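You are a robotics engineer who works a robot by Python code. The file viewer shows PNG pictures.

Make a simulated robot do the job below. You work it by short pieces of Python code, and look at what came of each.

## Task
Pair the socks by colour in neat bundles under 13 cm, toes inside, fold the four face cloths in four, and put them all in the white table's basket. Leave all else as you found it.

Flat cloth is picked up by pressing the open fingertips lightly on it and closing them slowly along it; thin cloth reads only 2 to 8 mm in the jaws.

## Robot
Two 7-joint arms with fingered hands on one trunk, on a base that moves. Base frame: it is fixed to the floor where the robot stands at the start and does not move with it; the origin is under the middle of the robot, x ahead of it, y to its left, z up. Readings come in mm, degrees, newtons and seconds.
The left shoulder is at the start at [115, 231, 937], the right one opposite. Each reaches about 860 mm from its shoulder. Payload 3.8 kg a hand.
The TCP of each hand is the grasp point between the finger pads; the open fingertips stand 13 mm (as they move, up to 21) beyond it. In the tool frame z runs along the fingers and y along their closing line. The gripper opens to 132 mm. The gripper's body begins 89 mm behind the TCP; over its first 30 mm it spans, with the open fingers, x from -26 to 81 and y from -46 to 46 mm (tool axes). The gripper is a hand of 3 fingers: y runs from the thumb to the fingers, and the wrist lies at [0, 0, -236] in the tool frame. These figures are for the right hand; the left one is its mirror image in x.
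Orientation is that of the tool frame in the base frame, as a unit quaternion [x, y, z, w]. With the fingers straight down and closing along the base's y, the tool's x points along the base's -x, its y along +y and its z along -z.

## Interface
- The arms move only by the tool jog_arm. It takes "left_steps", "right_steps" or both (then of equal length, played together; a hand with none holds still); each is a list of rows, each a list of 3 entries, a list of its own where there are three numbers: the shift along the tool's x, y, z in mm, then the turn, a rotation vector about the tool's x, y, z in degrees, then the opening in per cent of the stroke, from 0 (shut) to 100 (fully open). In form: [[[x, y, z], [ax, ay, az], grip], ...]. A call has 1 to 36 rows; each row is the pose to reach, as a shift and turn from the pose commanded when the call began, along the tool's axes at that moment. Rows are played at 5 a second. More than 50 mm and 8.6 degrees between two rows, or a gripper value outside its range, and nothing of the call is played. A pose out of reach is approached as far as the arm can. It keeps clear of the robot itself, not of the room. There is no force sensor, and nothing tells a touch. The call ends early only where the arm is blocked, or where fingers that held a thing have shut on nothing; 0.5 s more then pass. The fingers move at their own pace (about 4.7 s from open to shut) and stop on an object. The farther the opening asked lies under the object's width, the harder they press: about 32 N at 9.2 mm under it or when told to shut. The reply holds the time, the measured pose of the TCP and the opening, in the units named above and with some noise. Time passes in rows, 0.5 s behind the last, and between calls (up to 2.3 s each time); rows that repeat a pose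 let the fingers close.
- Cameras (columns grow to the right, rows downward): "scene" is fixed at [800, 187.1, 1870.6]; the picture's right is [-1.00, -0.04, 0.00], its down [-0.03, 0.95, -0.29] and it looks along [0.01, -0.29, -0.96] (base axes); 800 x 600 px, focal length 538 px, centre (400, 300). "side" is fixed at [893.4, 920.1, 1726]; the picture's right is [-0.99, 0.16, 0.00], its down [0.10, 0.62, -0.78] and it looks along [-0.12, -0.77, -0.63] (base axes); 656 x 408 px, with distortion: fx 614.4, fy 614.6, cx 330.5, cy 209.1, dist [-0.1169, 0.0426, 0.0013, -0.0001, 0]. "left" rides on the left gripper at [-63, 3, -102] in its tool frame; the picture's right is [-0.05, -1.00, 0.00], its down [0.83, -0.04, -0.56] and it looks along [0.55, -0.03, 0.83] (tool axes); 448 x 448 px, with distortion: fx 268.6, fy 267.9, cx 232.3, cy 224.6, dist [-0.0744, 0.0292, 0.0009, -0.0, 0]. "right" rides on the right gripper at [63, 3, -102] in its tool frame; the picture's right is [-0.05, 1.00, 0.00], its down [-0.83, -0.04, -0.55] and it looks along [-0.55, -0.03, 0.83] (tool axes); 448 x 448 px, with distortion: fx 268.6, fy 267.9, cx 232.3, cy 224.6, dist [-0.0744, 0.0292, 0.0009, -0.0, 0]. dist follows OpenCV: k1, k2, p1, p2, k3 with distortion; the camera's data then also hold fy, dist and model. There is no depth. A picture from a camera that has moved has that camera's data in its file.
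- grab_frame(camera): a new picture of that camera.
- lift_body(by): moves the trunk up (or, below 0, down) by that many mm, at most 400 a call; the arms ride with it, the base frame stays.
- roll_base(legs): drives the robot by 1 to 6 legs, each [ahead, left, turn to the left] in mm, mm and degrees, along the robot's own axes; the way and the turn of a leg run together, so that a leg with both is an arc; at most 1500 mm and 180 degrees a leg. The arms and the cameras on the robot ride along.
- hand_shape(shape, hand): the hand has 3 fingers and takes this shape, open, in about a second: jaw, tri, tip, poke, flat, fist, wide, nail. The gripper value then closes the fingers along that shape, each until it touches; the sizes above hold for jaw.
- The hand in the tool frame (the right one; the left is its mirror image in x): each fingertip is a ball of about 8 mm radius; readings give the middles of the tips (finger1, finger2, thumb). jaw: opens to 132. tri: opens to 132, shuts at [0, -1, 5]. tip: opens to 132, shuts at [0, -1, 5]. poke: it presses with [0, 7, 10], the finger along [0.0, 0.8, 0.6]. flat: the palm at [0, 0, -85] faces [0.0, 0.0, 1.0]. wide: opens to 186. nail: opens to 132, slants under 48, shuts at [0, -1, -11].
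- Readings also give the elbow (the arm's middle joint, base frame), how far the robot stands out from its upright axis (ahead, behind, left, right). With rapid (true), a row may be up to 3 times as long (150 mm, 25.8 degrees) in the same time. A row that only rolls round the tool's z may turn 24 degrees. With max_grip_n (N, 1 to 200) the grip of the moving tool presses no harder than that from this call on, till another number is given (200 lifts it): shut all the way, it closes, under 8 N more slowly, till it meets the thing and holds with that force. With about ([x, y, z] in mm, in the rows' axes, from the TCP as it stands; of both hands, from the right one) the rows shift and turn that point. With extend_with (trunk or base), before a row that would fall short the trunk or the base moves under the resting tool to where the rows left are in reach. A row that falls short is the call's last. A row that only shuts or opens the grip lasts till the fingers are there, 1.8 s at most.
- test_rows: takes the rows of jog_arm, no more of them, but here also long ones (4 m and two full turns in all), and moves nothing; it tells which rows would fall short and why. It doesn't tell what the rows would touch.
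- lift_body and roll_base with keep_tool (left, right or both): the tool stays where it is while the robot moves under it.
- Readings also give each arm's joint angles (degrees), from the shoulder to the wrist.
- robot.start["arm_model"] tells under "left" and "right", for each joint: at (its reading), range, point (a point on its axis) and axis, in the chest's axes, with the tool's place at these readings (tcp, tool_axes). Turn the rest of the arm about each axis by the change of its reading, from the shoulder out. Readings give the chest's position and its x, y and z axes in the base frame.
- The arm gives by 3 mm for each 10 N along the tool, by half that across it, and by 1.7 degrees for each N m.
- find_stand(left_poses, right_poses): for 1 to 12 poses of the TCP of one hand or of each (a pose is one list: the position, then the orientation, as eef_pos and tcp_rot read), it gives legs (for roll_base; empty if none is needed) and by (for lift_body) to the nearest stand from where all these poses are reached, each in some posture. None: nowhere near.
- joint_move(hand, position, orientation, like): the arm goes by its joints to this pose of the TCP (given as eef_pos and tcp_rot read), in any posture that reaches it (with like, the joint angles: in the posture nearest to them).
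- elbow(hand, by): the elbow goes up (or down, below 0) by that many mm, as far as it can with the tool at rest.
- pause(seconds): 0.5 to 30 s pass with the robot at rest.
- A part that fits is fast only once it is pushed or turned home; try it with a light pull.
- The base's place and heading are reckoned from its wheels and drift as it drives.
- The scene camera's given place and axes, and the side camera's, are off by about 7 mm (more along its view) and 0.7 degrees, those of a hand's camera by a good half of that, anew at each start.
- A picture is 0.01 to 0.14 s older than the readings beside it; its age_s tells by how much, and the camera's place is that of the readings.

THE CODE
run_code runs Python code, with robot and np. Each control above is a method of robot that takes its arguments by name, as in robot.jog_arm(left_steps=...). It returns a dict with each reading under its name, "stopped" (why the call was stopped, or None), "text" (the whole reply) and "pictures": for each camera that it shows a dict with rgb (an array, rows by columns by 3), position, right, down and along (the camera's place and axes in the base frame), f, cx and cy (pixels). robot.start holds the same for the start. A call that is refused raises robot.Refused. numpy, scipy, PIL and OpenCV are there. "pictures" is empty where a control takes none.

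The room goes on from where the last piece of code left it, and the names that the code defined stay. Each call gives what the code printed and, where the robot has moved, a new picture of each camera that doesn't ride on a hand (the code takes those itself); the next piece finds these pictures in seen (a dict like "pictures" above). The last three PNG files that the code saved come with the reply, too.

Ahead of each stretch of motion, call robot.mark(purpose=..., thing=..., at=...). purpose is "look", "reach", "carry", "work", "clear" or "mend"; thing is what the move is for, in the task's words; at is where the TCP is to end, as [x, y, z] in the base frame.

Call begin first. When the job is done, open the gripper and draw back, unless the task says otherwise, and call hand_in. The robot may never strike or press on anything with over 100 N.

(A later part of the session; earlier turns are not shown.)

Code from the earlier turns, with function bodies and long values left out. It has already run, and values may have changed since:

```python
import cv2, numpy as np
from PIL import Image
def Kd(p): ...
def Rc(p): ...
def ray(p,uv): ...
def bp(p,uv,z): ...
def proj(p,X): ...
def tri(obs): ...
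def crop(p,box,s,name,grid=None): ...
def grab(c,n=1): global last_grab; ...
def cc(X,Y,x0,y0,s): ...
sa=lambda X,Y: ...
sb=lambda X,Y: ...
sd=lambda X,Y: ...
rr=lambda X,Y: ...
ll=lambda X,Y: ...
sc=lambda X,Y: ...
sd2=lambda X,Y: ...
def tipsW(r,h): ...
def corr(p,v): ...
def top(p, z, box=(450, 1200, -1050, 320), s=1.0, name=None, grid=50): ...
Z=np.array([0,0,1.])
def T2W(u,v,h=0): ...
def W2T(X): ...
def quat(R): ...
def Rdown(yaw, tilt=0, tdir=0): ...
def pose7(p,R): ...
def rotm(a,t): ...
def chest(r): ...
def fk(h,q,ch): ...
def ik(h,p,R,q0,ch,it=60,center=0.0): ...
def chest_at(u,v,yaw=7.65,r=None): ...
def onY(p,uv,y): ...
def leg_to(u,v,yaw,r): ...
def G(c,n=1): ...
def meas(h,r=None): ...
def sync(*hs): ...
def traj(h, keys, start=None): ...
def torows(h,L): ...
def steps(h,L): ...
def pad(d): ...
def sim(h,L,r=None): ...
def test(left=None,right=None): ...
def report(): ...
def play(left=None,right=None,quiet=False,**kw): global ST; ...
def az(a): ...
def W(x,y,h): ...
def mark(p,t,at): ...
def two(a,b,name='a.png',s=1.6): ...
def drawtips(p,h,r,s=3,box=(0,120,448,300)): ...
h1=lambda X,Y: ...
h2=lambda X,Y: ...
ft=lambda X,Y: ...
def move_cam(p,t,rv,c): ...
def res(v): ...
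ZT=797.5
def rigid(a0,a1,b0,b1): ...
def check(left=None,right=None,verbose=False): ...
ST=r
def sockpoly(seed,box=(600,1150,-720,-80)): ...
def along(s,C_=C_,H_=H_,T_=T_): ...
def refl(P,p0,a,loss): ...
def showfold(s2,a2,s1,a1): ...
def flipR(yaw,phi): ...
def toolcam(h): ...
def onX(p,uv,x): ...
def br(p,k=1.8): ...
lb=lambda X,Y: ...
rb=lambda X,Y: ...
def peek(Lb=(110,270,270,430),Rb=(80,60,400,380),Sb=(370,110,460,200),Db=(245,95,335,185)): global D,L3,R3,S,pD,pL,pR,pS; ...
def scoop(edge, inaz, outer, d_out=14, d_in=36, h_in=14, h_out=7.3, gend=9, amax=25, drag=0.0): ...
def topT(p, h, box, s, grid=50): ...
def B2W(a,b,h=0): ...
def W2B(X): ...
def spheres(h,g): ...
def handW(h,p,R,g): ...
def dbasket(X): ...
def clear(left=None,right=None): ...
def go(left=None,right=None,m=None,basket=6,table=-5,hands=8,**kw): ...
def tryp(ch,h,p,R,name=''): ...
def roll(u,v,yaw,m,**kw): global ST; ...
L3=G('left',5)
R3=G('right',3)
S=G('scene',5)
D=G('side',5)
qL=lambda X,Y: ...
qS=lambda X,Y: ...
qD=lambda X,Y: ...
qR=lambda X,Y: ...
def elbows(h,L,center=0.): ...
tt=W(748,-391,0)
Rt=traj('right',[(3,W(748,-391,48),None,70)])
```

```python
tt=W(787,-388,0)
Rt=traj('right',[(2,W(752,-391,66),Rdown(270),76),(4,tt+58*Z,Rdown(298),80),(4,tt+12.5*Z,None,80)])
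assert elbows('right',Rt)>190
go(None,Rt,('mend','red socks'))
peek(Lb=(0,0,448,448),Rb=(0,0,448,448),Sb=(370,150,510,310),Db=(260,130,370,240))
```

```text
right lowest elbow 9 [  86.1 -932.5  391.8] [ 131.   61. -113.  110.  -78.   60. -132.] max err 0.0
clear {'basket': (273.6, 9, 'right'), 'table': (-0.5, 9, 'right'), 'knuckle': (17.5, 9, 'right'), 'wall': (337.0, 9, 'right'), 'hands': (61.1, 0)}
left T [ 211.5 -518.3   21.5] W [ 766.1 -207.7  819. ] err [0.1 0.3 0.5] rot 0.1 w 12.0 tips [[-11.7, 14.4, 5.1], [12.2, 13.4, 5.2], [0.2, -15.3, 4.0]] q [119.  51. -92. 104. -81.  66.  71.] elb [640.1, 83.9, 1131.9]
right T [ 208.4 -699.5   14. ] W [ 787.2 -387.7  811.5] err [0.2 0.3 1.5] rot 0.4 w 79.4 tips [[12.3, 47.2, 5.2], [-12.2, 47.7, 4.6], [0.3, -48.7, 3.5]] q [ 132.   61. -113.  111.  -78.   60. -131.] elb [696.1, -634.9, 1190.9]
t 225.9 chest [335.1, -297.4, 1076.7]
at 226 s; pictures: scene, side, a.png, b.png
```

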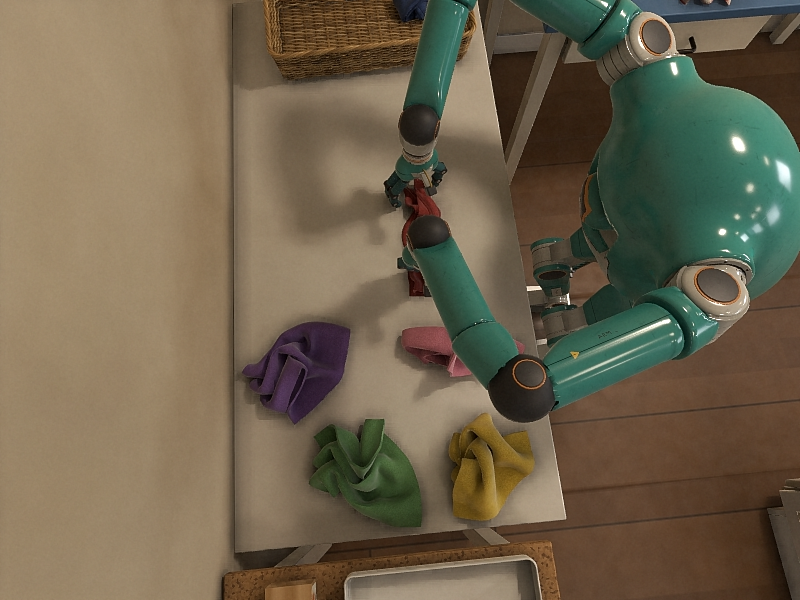

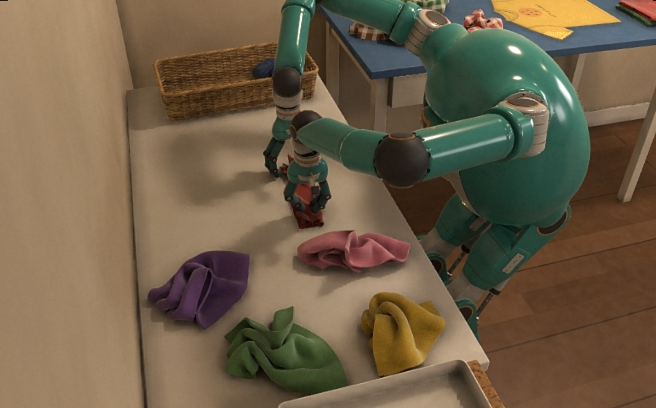

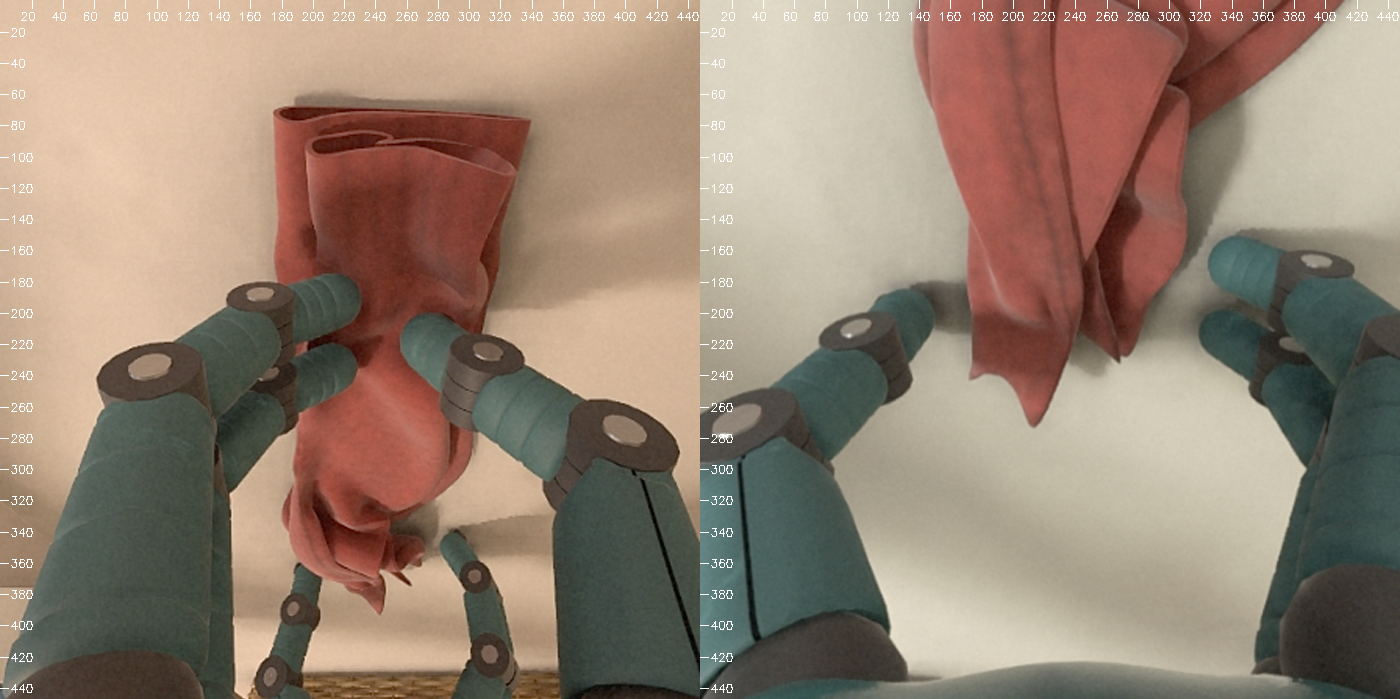

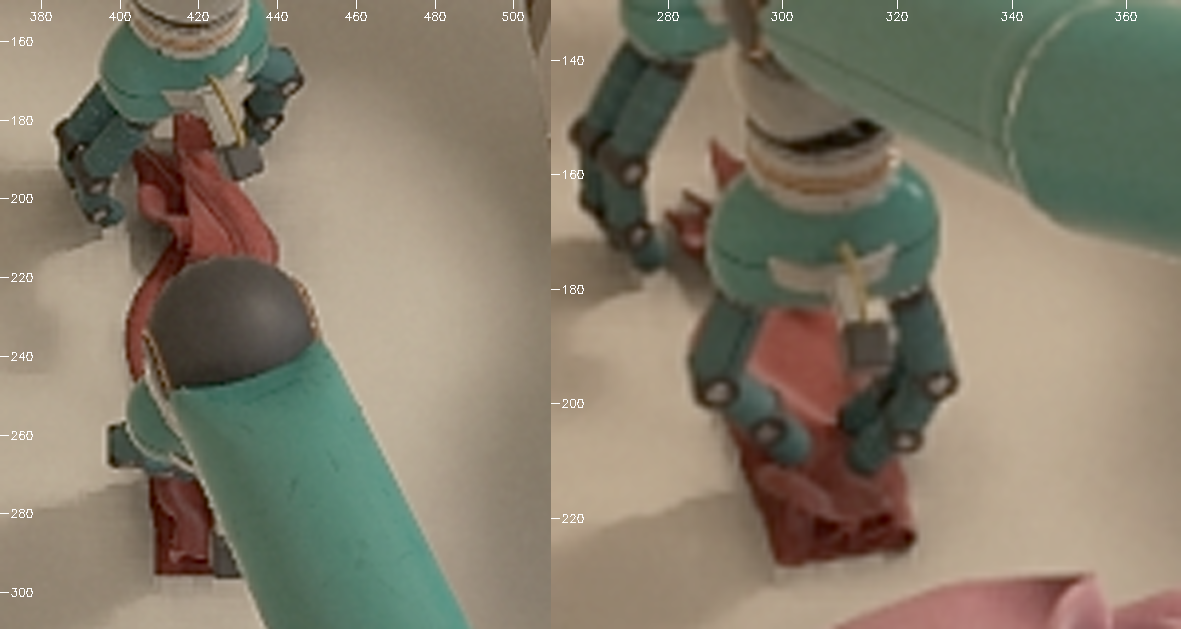

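```python
for n_,o in {'U horn':[(R3,pR(1034,427)),(L3,pL(381,613)),(D,pD(712,140))],'U horn2':[(R3,pR(972,378)),(L3,pL(345,587))],'L horn':[(R3,pR(1119,362)),(L3,pL(410,586)),(D,pD(678,192))],'L horn2':[(R3,pR(1127,355)),(D,pD(665,217)),(L3,pL(421,567))]}.items():
    X,e=tri(o); print(n_,X[:2],round(X[2]-ZT),e)
```

```text
U horn [ 790.5 -417.2] 30 [1.3, 1.2, 1.5]
U horn2 [ 768.2 -419. ] 16 [0.2, 0.2]
L horn [ 806.9 -393.3] 20 [1.8, 2.7, 3.2]
L horn2 [ 814.2 -396.9] 6 [2.0, 3.7, 3.5]
at 226 s; pictures: none, as the robot has not moved
```

```python
tt=W(784,-381,0)
Rt=traj('right',[(2,tt+18.5*Z,None,70),(13,None,None,0),(2,None,None,0)])
go(None,Rt,('mend','red socks'),quiet=True); print(ST['right_width'])
assert ST['right_width']>5
Rt=traj('right',[(4,W(738,-398,36),Rdown(268),None),(6,W(664,-382,24),Rdown(222),None)])
assert elbows('right',Rt)>190
go(None,Rt,('mend','red socks'))
peek(Lb=(0,0,448,448),Rb=(0,0,448,448),Sb=(370,150,510,310),Db=(260,130,370,240))
```

```text
clear {'basket': (278.2, 0, 'right'), 'table': (2.9, 0, 'right'), 'knuckle': (20.9, 0, 'right'), 'wall': (339.5, 0, 'right'), 'hands': (59.1, 1)}
0.0
Traceback (most recent call last):
  File "code84", line 4, in <module>
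    assert ST['right_width']>5
           ^^^^^^^^^^^^^^^^^^^
AssertionError
at 231 s; pictures: scene, side
```

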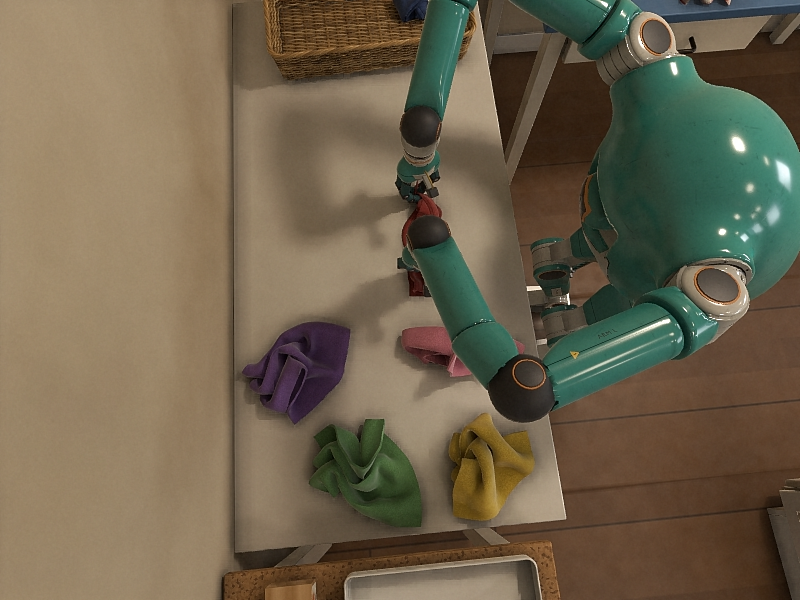

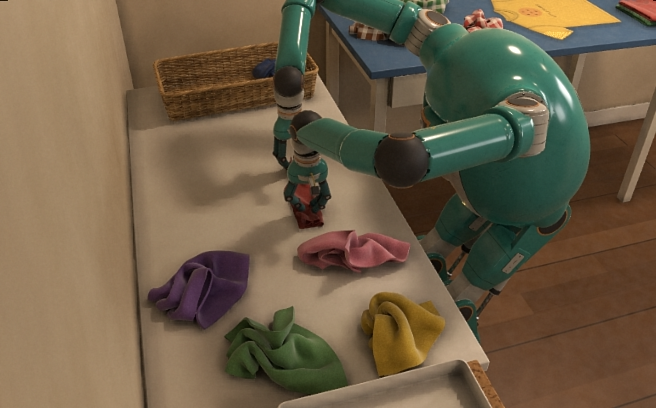

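```python
report(); peek(Lb=(100,280,300,448),Rb=(100,40,380,320),Sb=(380,160,470,250),Db=(260,130,370,240))
```

```text
left T [ 211.8 -518.5   20.9] W [ 766.4 -207.9  818.4] err [ 0.4  0.1 -0.1] rot 0.1 w 12.0 tips [[-11.7, 14.4, 5.1], [12.2, 13.4, 5.2], [0.2, -15.3, 4.0]] q [119.  51. -92. 104. -81.  66.  71.] elb [640.1, 83.9, 1131.9]
right T [ 206.  -692.7   18.8] W [ 783.9 -381.3  816.3] err [-0.1 -0.3  0.3] rot 0.3 w 0.0 tips [[12.4, 5.6, 5.9], [-12.1, 4.5, 6.1], [0.1, -7.7, 4.5]] q [ 132.   60. -113.  111.  -77.   61. -131.] elb [697.2, -630.9, 1193.1]
t 231.4 chest [335.4, -297.4, 1076.6]
at 232 s; pictures: a.png, b.png
```

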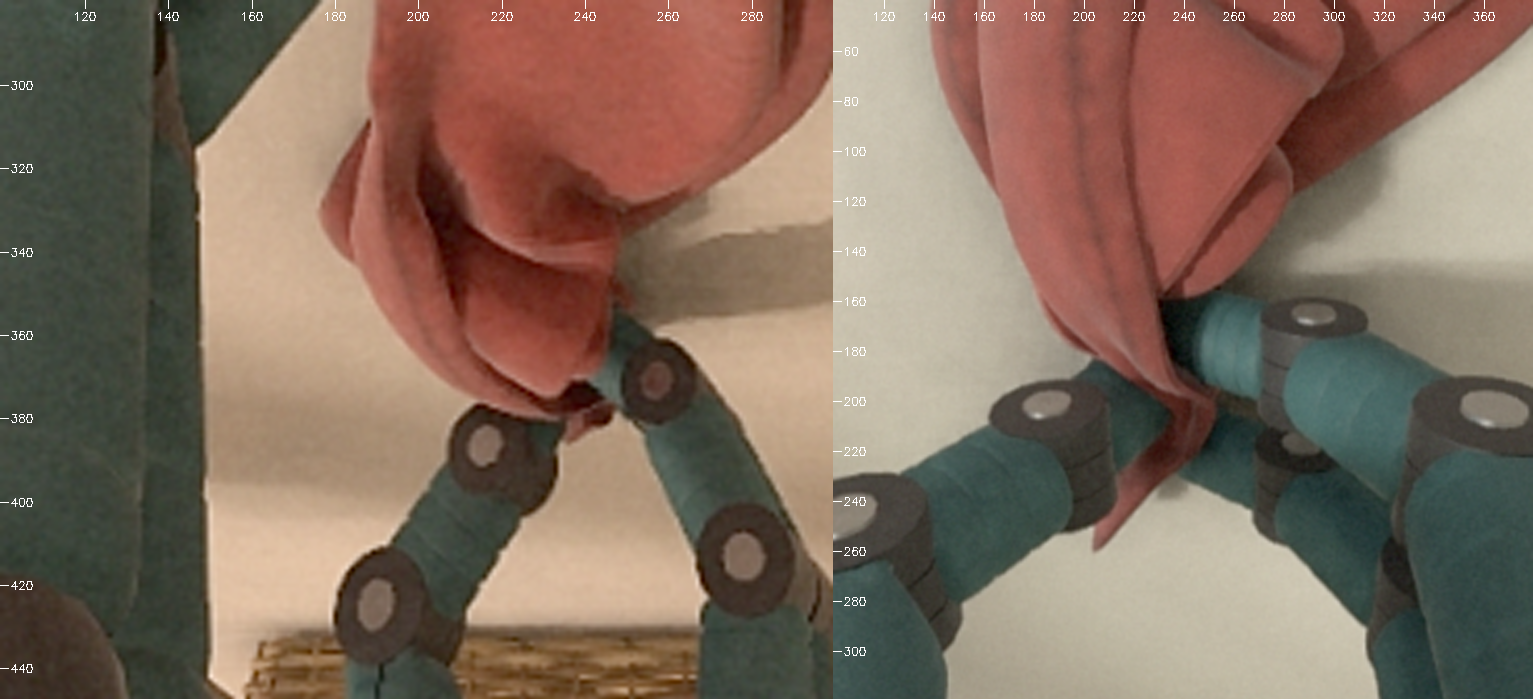

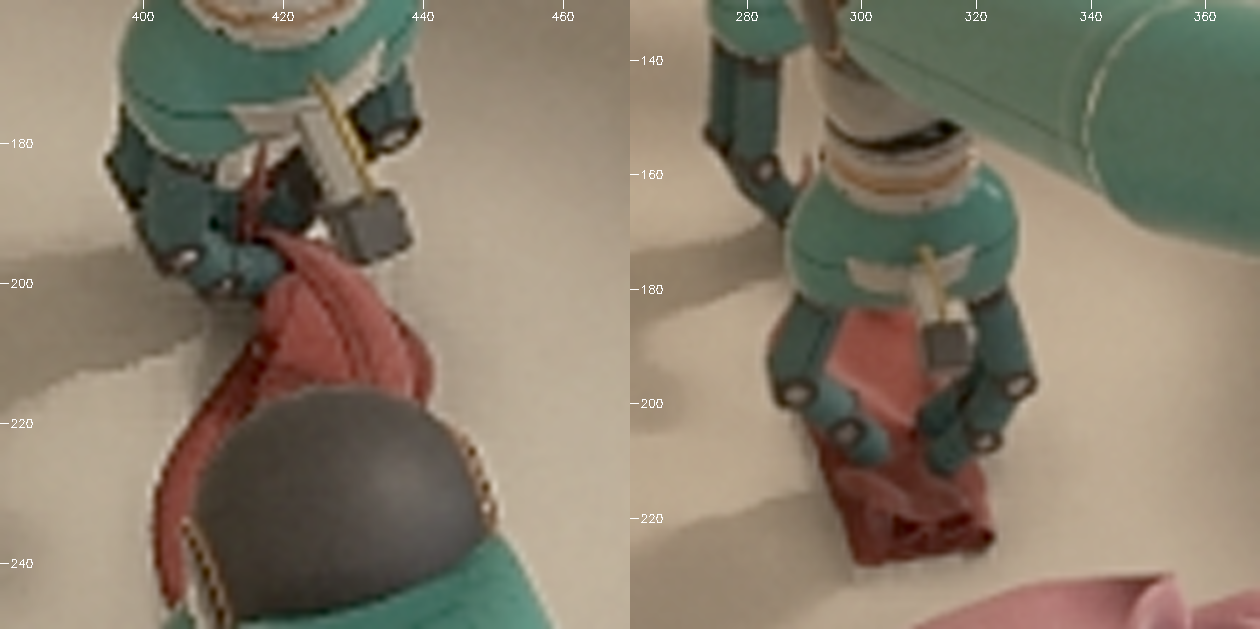

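```python
peek()
```

```text
at 232 s; pictures: a.png, b.png
```

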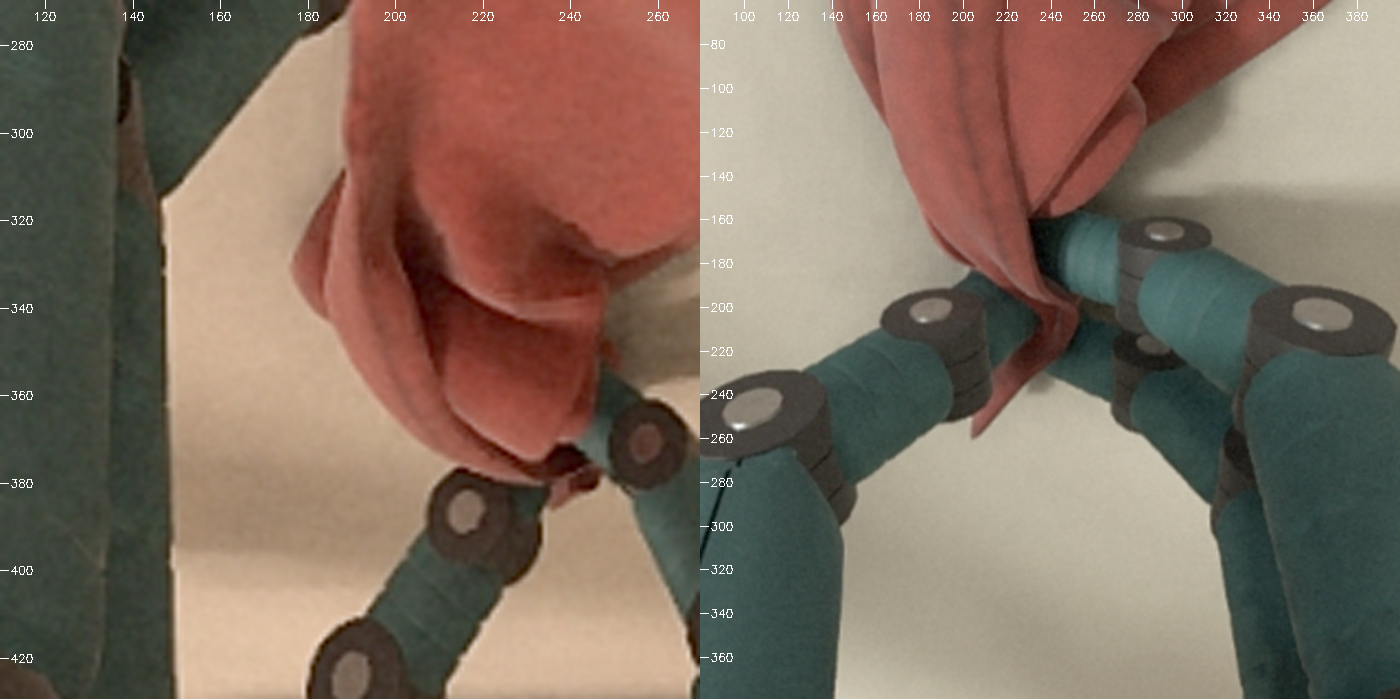

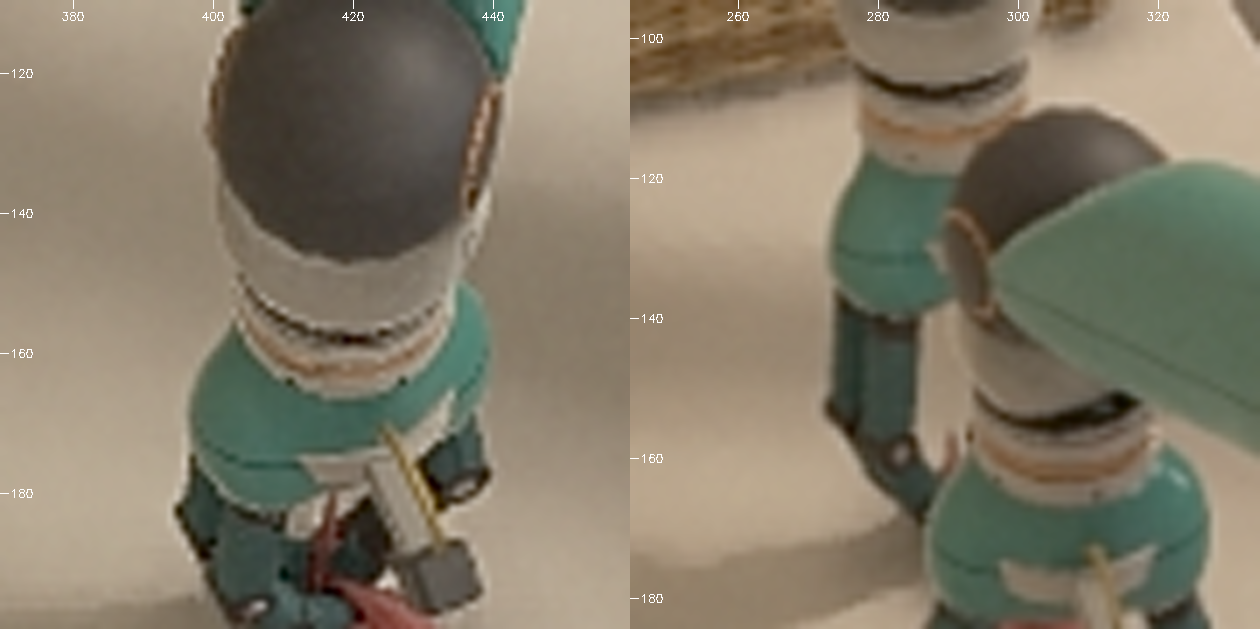

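```python
Image.fromarray(cv2.resize(br(S,1.3),None,fx=1.7,fy=1.7,interpolation=cv2.INTER_CUBIC)).save('c.png')
two({'rgb':br(L3,1.5)},{'rgb':br(R3,1.5)},'a.png')
Image.fromarray(cv2.resize(br(D,1.3),None,fx=2,fy=2,interpolation=cv2.INTER_CUBIC)).save('b.png')
print(ST['text'])
```

```text
time_s: 231.4
left_eef_pos: [766.4, -207.9, 818.4]
left_tcp_rot: [0.717, -0.693, 0.048, 0.05]
left_width: 12.0
left_shape: jaw
left_fingertips: [[-11.7, 14.4, 5.1], [12.2, 13.4, 5.2], [0.2, -15.3, 4.0]]
left_joint angles: [119.0, 50.9, -92.3, 103.5, -80.7, 66.5, 70.6]
left_elbow: [640.1, 83.9, 1131.9]
right_eef_pos: [783.9, -381.3, 816.3]
right_tcp_rot: [0.517, 0.856, 0.001, 0.0]
right_width: 0.0
right_shape: jaw
right_fingertips: [[12.4, 5.6, 5.9], [-12.1, 4.5, 6.1], [0.1, -7.7, 4.5]]
right_joint angles: [132.0, 60.1, -112.7, 110.8, -77.2, 60.6, -130.6]
right_elbow: [697.2, -630.9, 1193.1]
right joints allow a turn about the tool's z of: [320.0, -40.0]
trunk travel left (down, up): [-378.0, 104.0]
robot x, y, heading: [297.3, -302.4, 7.0]
stands out: [540.0, 280.0, 410.0, 450.0]
chest position: [335.4, -297.4, 1076.6]
chest axes: [[0.8878, 0.11, -0.4469], [-0.1229, 0.9924, 0.0], [0.4435, 0.0549, 0.8946]]
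at 232 s; pictures: c.png, a.png, b.png
```

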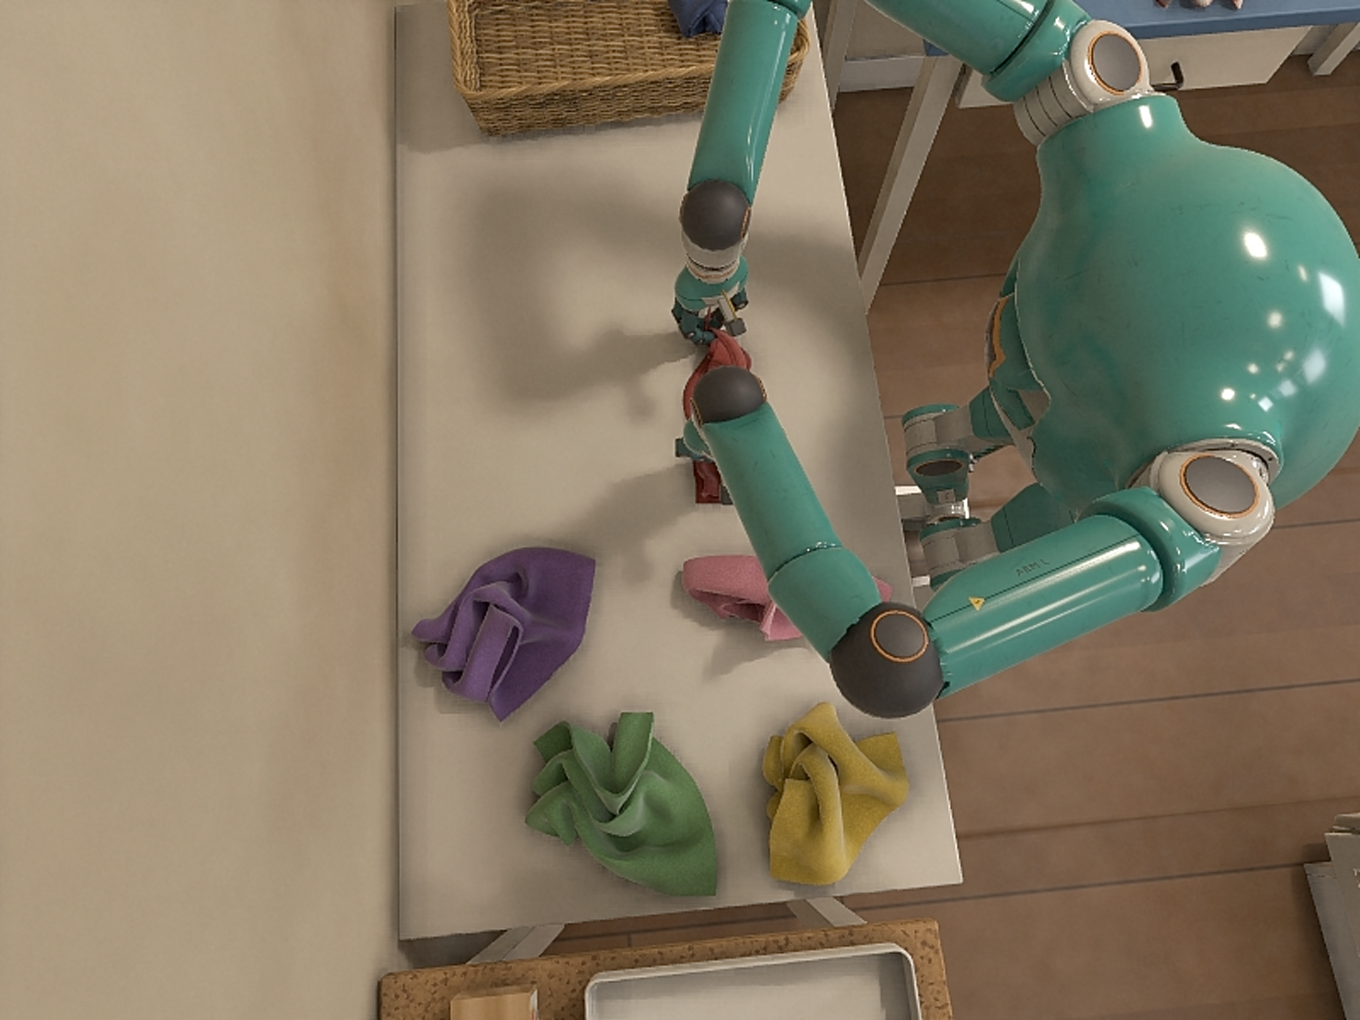

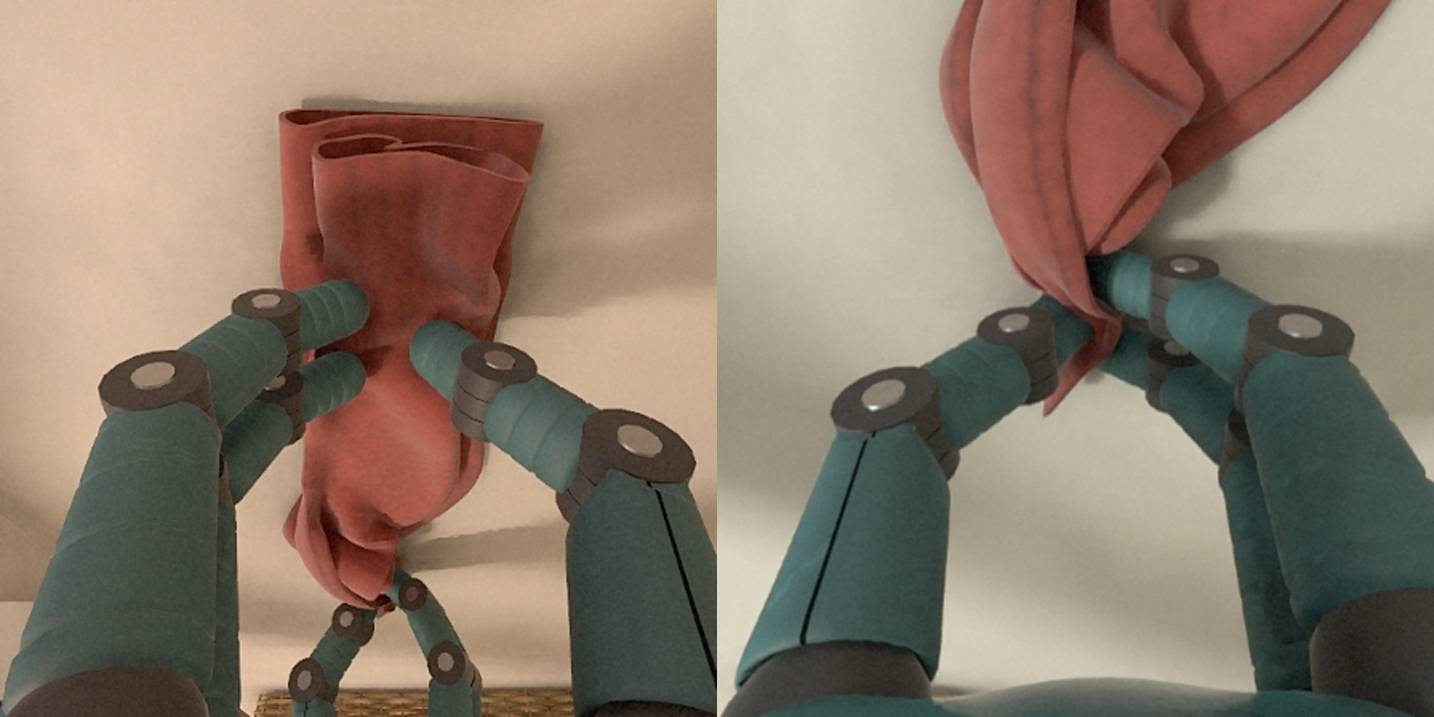

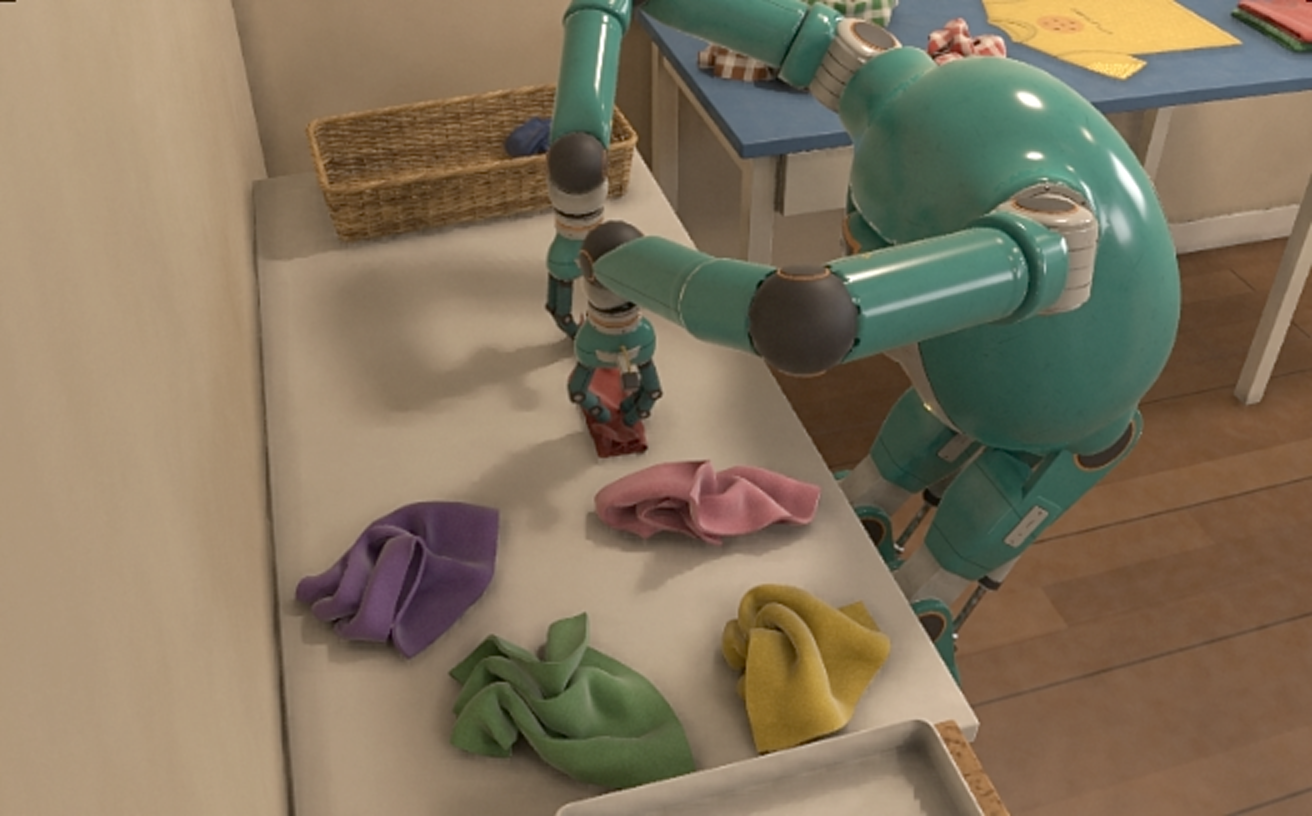

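```python
Lt=traj('left',[(2,W(766,-208,18.5),None,None)])
Rt=traj('right',[(2,W(782,-384,22),Rdown(294),0),(6,W(728,-408,36),Rdown(255),0)])
elbows('right',Rt)
r=go(Lt,Rt,('work','red socks'))
peek(Lb=(110,250,330,440),Rb=(60,0,420,360),Sb=(380,140,480,250),Db=(255,125,355,225))
```

```text
right lowest elbow 0 [  85.8 -929.3  396.4] [ 132.   60. -113.  111.  -77.   61. -129.] max err 0.0
clear {'basket': (269.9, 6, 'right'), 'table': (3.9, 1, 'left'), 'knuckle': (21.8, 1, 'left'), 'wall': (350.9, 0, 'left'), 'hands': (58.5, 0)}
left T [ 211.5 -518.6   19.6] W [ 766.1 -208.   817.1] err [0.1 0.  1.1] rot 0.2 w 12.4 tips [[-11.7, 14.4, 5.1], [12.2, 13.4, 5.2], [0.2, -15.3, 4.0]] q [119.  51. -92. 103. -81.  66.  71.] elb [639.8, 82.9, 1132.1]
right T [ 146.4 -711.7   35.8] W [ 727.3 -408.1  833.3] err [-0.7 -0.1 -0.2] rot 0.3 w 0.0 tips [[12.0, 5.5, 5.7], [-12.1, 4.5, 6.1], [-0.5, -7.9, 4.4]] q [ 138.   67. -117.  125.  -80.   59.  -80.] elb [672.9, -663.0, 1217.1]
t 234.0 chest [334.9, -297.6, 1077.8]
at 234 s; pictures: scene, side, a.png, b.png
```

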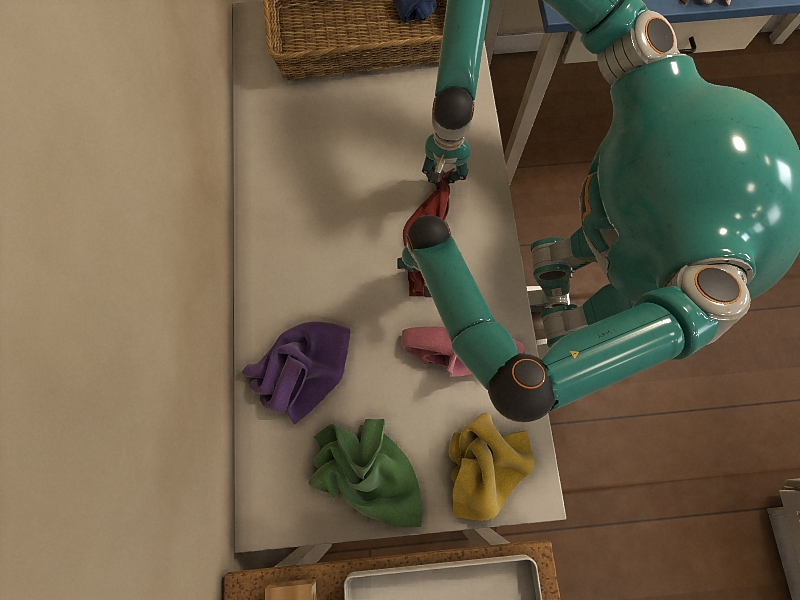

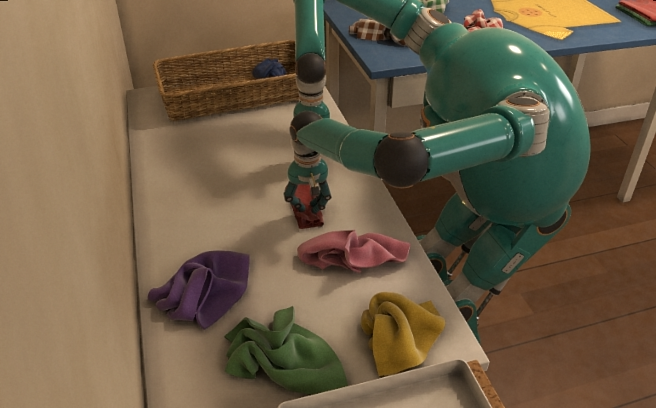

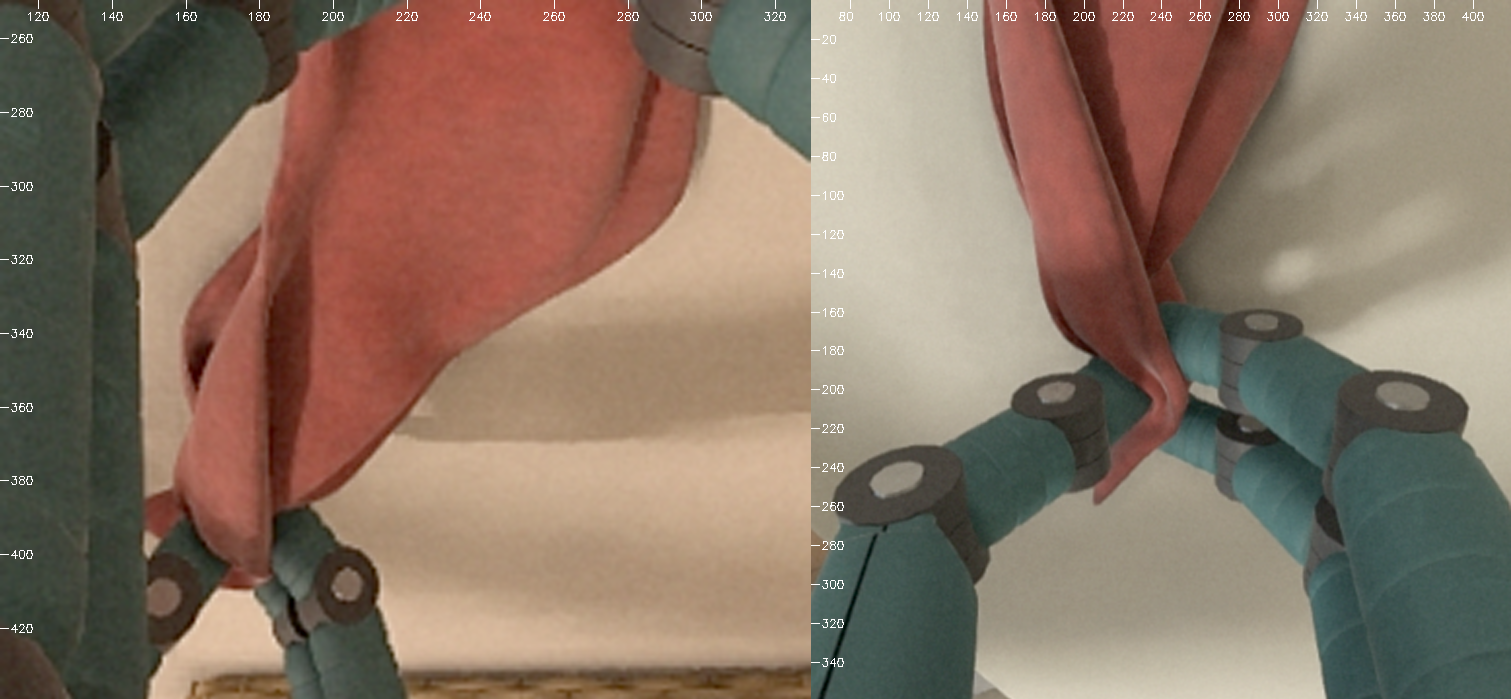

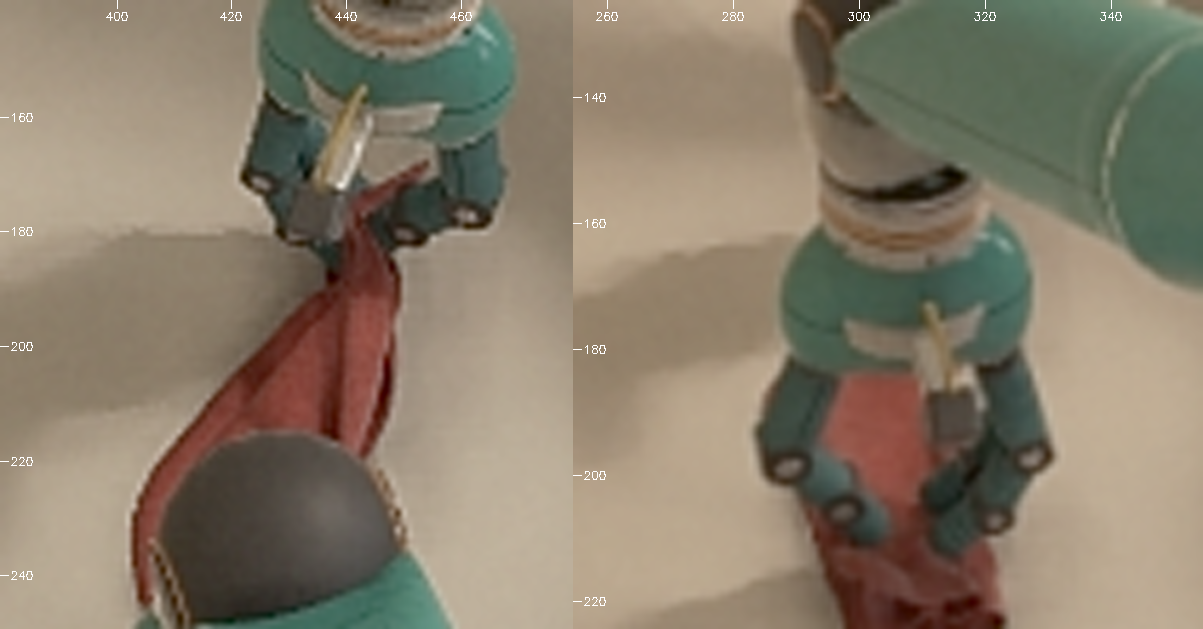

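```python
for uv in [(148,388),(158,384),(150,396),(160,345),(297,300),(232,345),(215,370),(190,387)]:
    print(uv,[ (bp(L3,uv,ZT+h)[:2].round()) for h in (3,20,40)])
print('right'); 
for uv in [(252,155),(245,138),(178,160),(150,20),(310,20),(207,258)]:
    print(uv,[ (bp(R3,uv,ZT+h)[:2].round()) for h in (3,20,40)])
a=top(S,ZT+4,(620,860,-480,-120),2.6,None,20)[0]; b=top(R3,ZT+4,(620,860,-480,-120),2.6,None,20)[0]; c_=top(L3,ZT+4,(620,860,-480,-120),2.6,None,20)[0]
Image.fromarray(np.vstack([a,b])).save('a.png'); Image.fromarray(c_).save('b.png')
```

```text
(148, 388) [array([ 681., -512.]), array([ 693., -452.]), array([ 707., -381.])]
(158, 384) [array([ 695., -494.]), array([ 705., -437.]), array([ 716., -369.])]
(150, 396) [array([ 679., -547.]), array([ 691., -481.]), array([ 705., -403.])]
(160, 345) [array([ 709., -381.]), array([ 717., -341.]), array([ 725., -295.])]
(297, 300) [array([ 816., -294.]), array([ 807., -268.]), array([ 796., -237.])]
(232, 345) [array([ 776., -373.]), array([ 773., -334.]), array([ 769., -289.])]
(215, 370) [array([ 763., -437.]), array([ 762., -389.]), array([ 760., -332.])]
(190, 387) [array([ 734., -499.]), array([ 738., -441.]), array([ 742., -372.])]
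right
(252, 155) [array([ 739., -401.]), array([ 740., -395.]), array([ 740., -388.])]
(245, 138) [array([ 738., -392.]), array([ 739., -387.]), array([ 740., -381.])]
(178, 160) [array([ 701., -391.]), array([ 706., -387.]), array([ 713., -381.])]
(150, 20) [array([ 715., -331.]), array([ 719., -334.]), array([ 723., -337.])]
(310, 20) [array([ 779., -352.]), array([ 774., -352.]), array([ 769., -352.])]
(207, 258) [array([ 690., -461.]), array([ 697., -447.]), array([ 705., -431.])]
at 234 s; pictures: a.png, b.png
```

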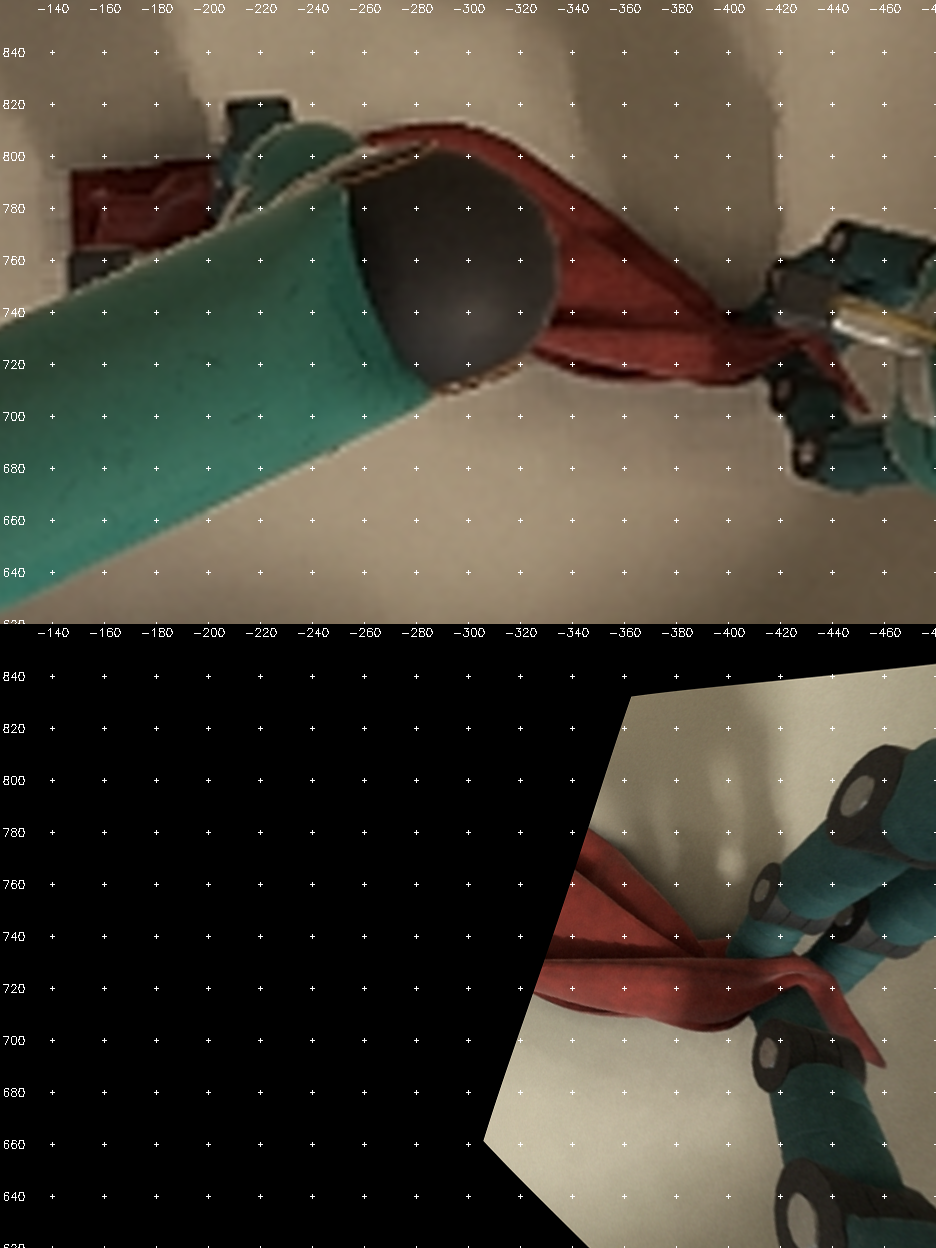

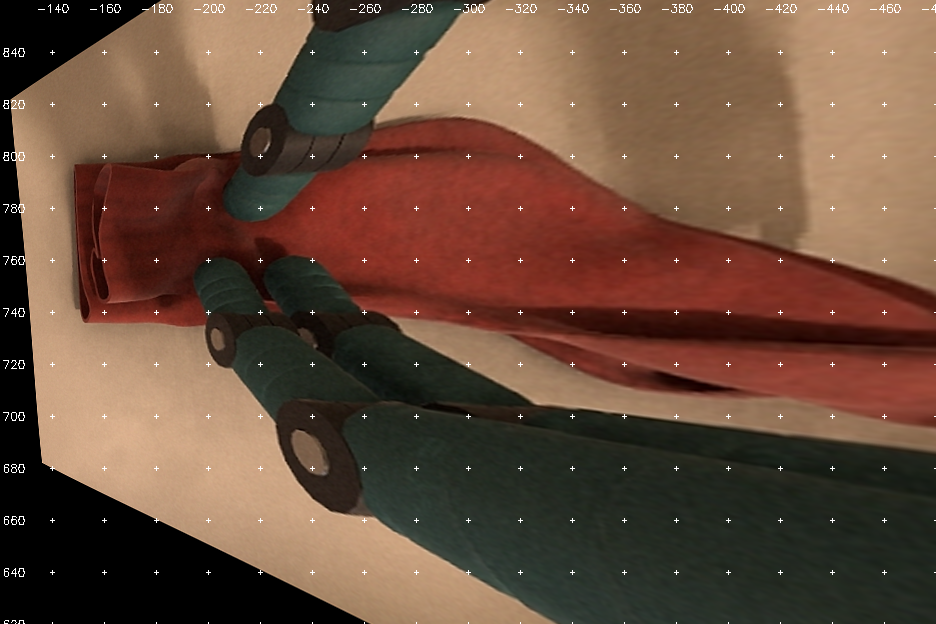

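```python
Rt=traj('right',[(5,W(686,-394,21),Rdown(226),0),(4,W(680,-388,21),Rdown(224),34),(3,W(676,-386,48),Rdown(224),56),(3,W(690,-410,105),Rdown(226),56)])
elbows('right',Rt)
r=go(None,Rt,('work','red socks'))
peek(Lb=(110,250,330,440),Rb=(100,0,380,280),Sb=(390,150,490,260),Db=(275,140,375,240))
```

```text
right lowest elbow 0 [  59.7 -953.8  421.1] [ 138.   66. -117.  126.  -81.   59.  -73.] max err 0.0
clear {'basket': (264.3, 14, 'right'), 'table': (3.9, 0, 'left'), 'knuckle': (21.8, 0, 'left'), 'wall': (350.9, 0, 'left'), 'hands': (81.1, 0)}
left T [ 211.7 -518.5   19.9] W [ 766.3 -207.9  817.4] err [0.3 0.1 1.4] rot 0.1 w 12.0 tips [[-11.7, 14.4, 5.1], [12.2, 13.4, 5.2], [0.2, -15.3, 4.0]] q [119.  51. -92. 104. -81.  66.  71.] elb [640.0, 84.1, 1131.0]
right T [ 108.  -708.7  105.8] W [ 688.9 -410.2  903.3] err [-1.1 -0.2  0.8] rot 0.2 w 55.6 tips [[11.8, 36.7, 4.9], [-12.5, 35.3, 4.4], [0.0, -37.5, 4.2]] q [ 149.   72. -115.  132.  -70.   65.  -51.] elb [638.7, -681.1, 1255.0]
t 237.6 chest [335.2, -297.4, 1076.3]
at 238 s; pictures: scene, side, a.png, b.png
```

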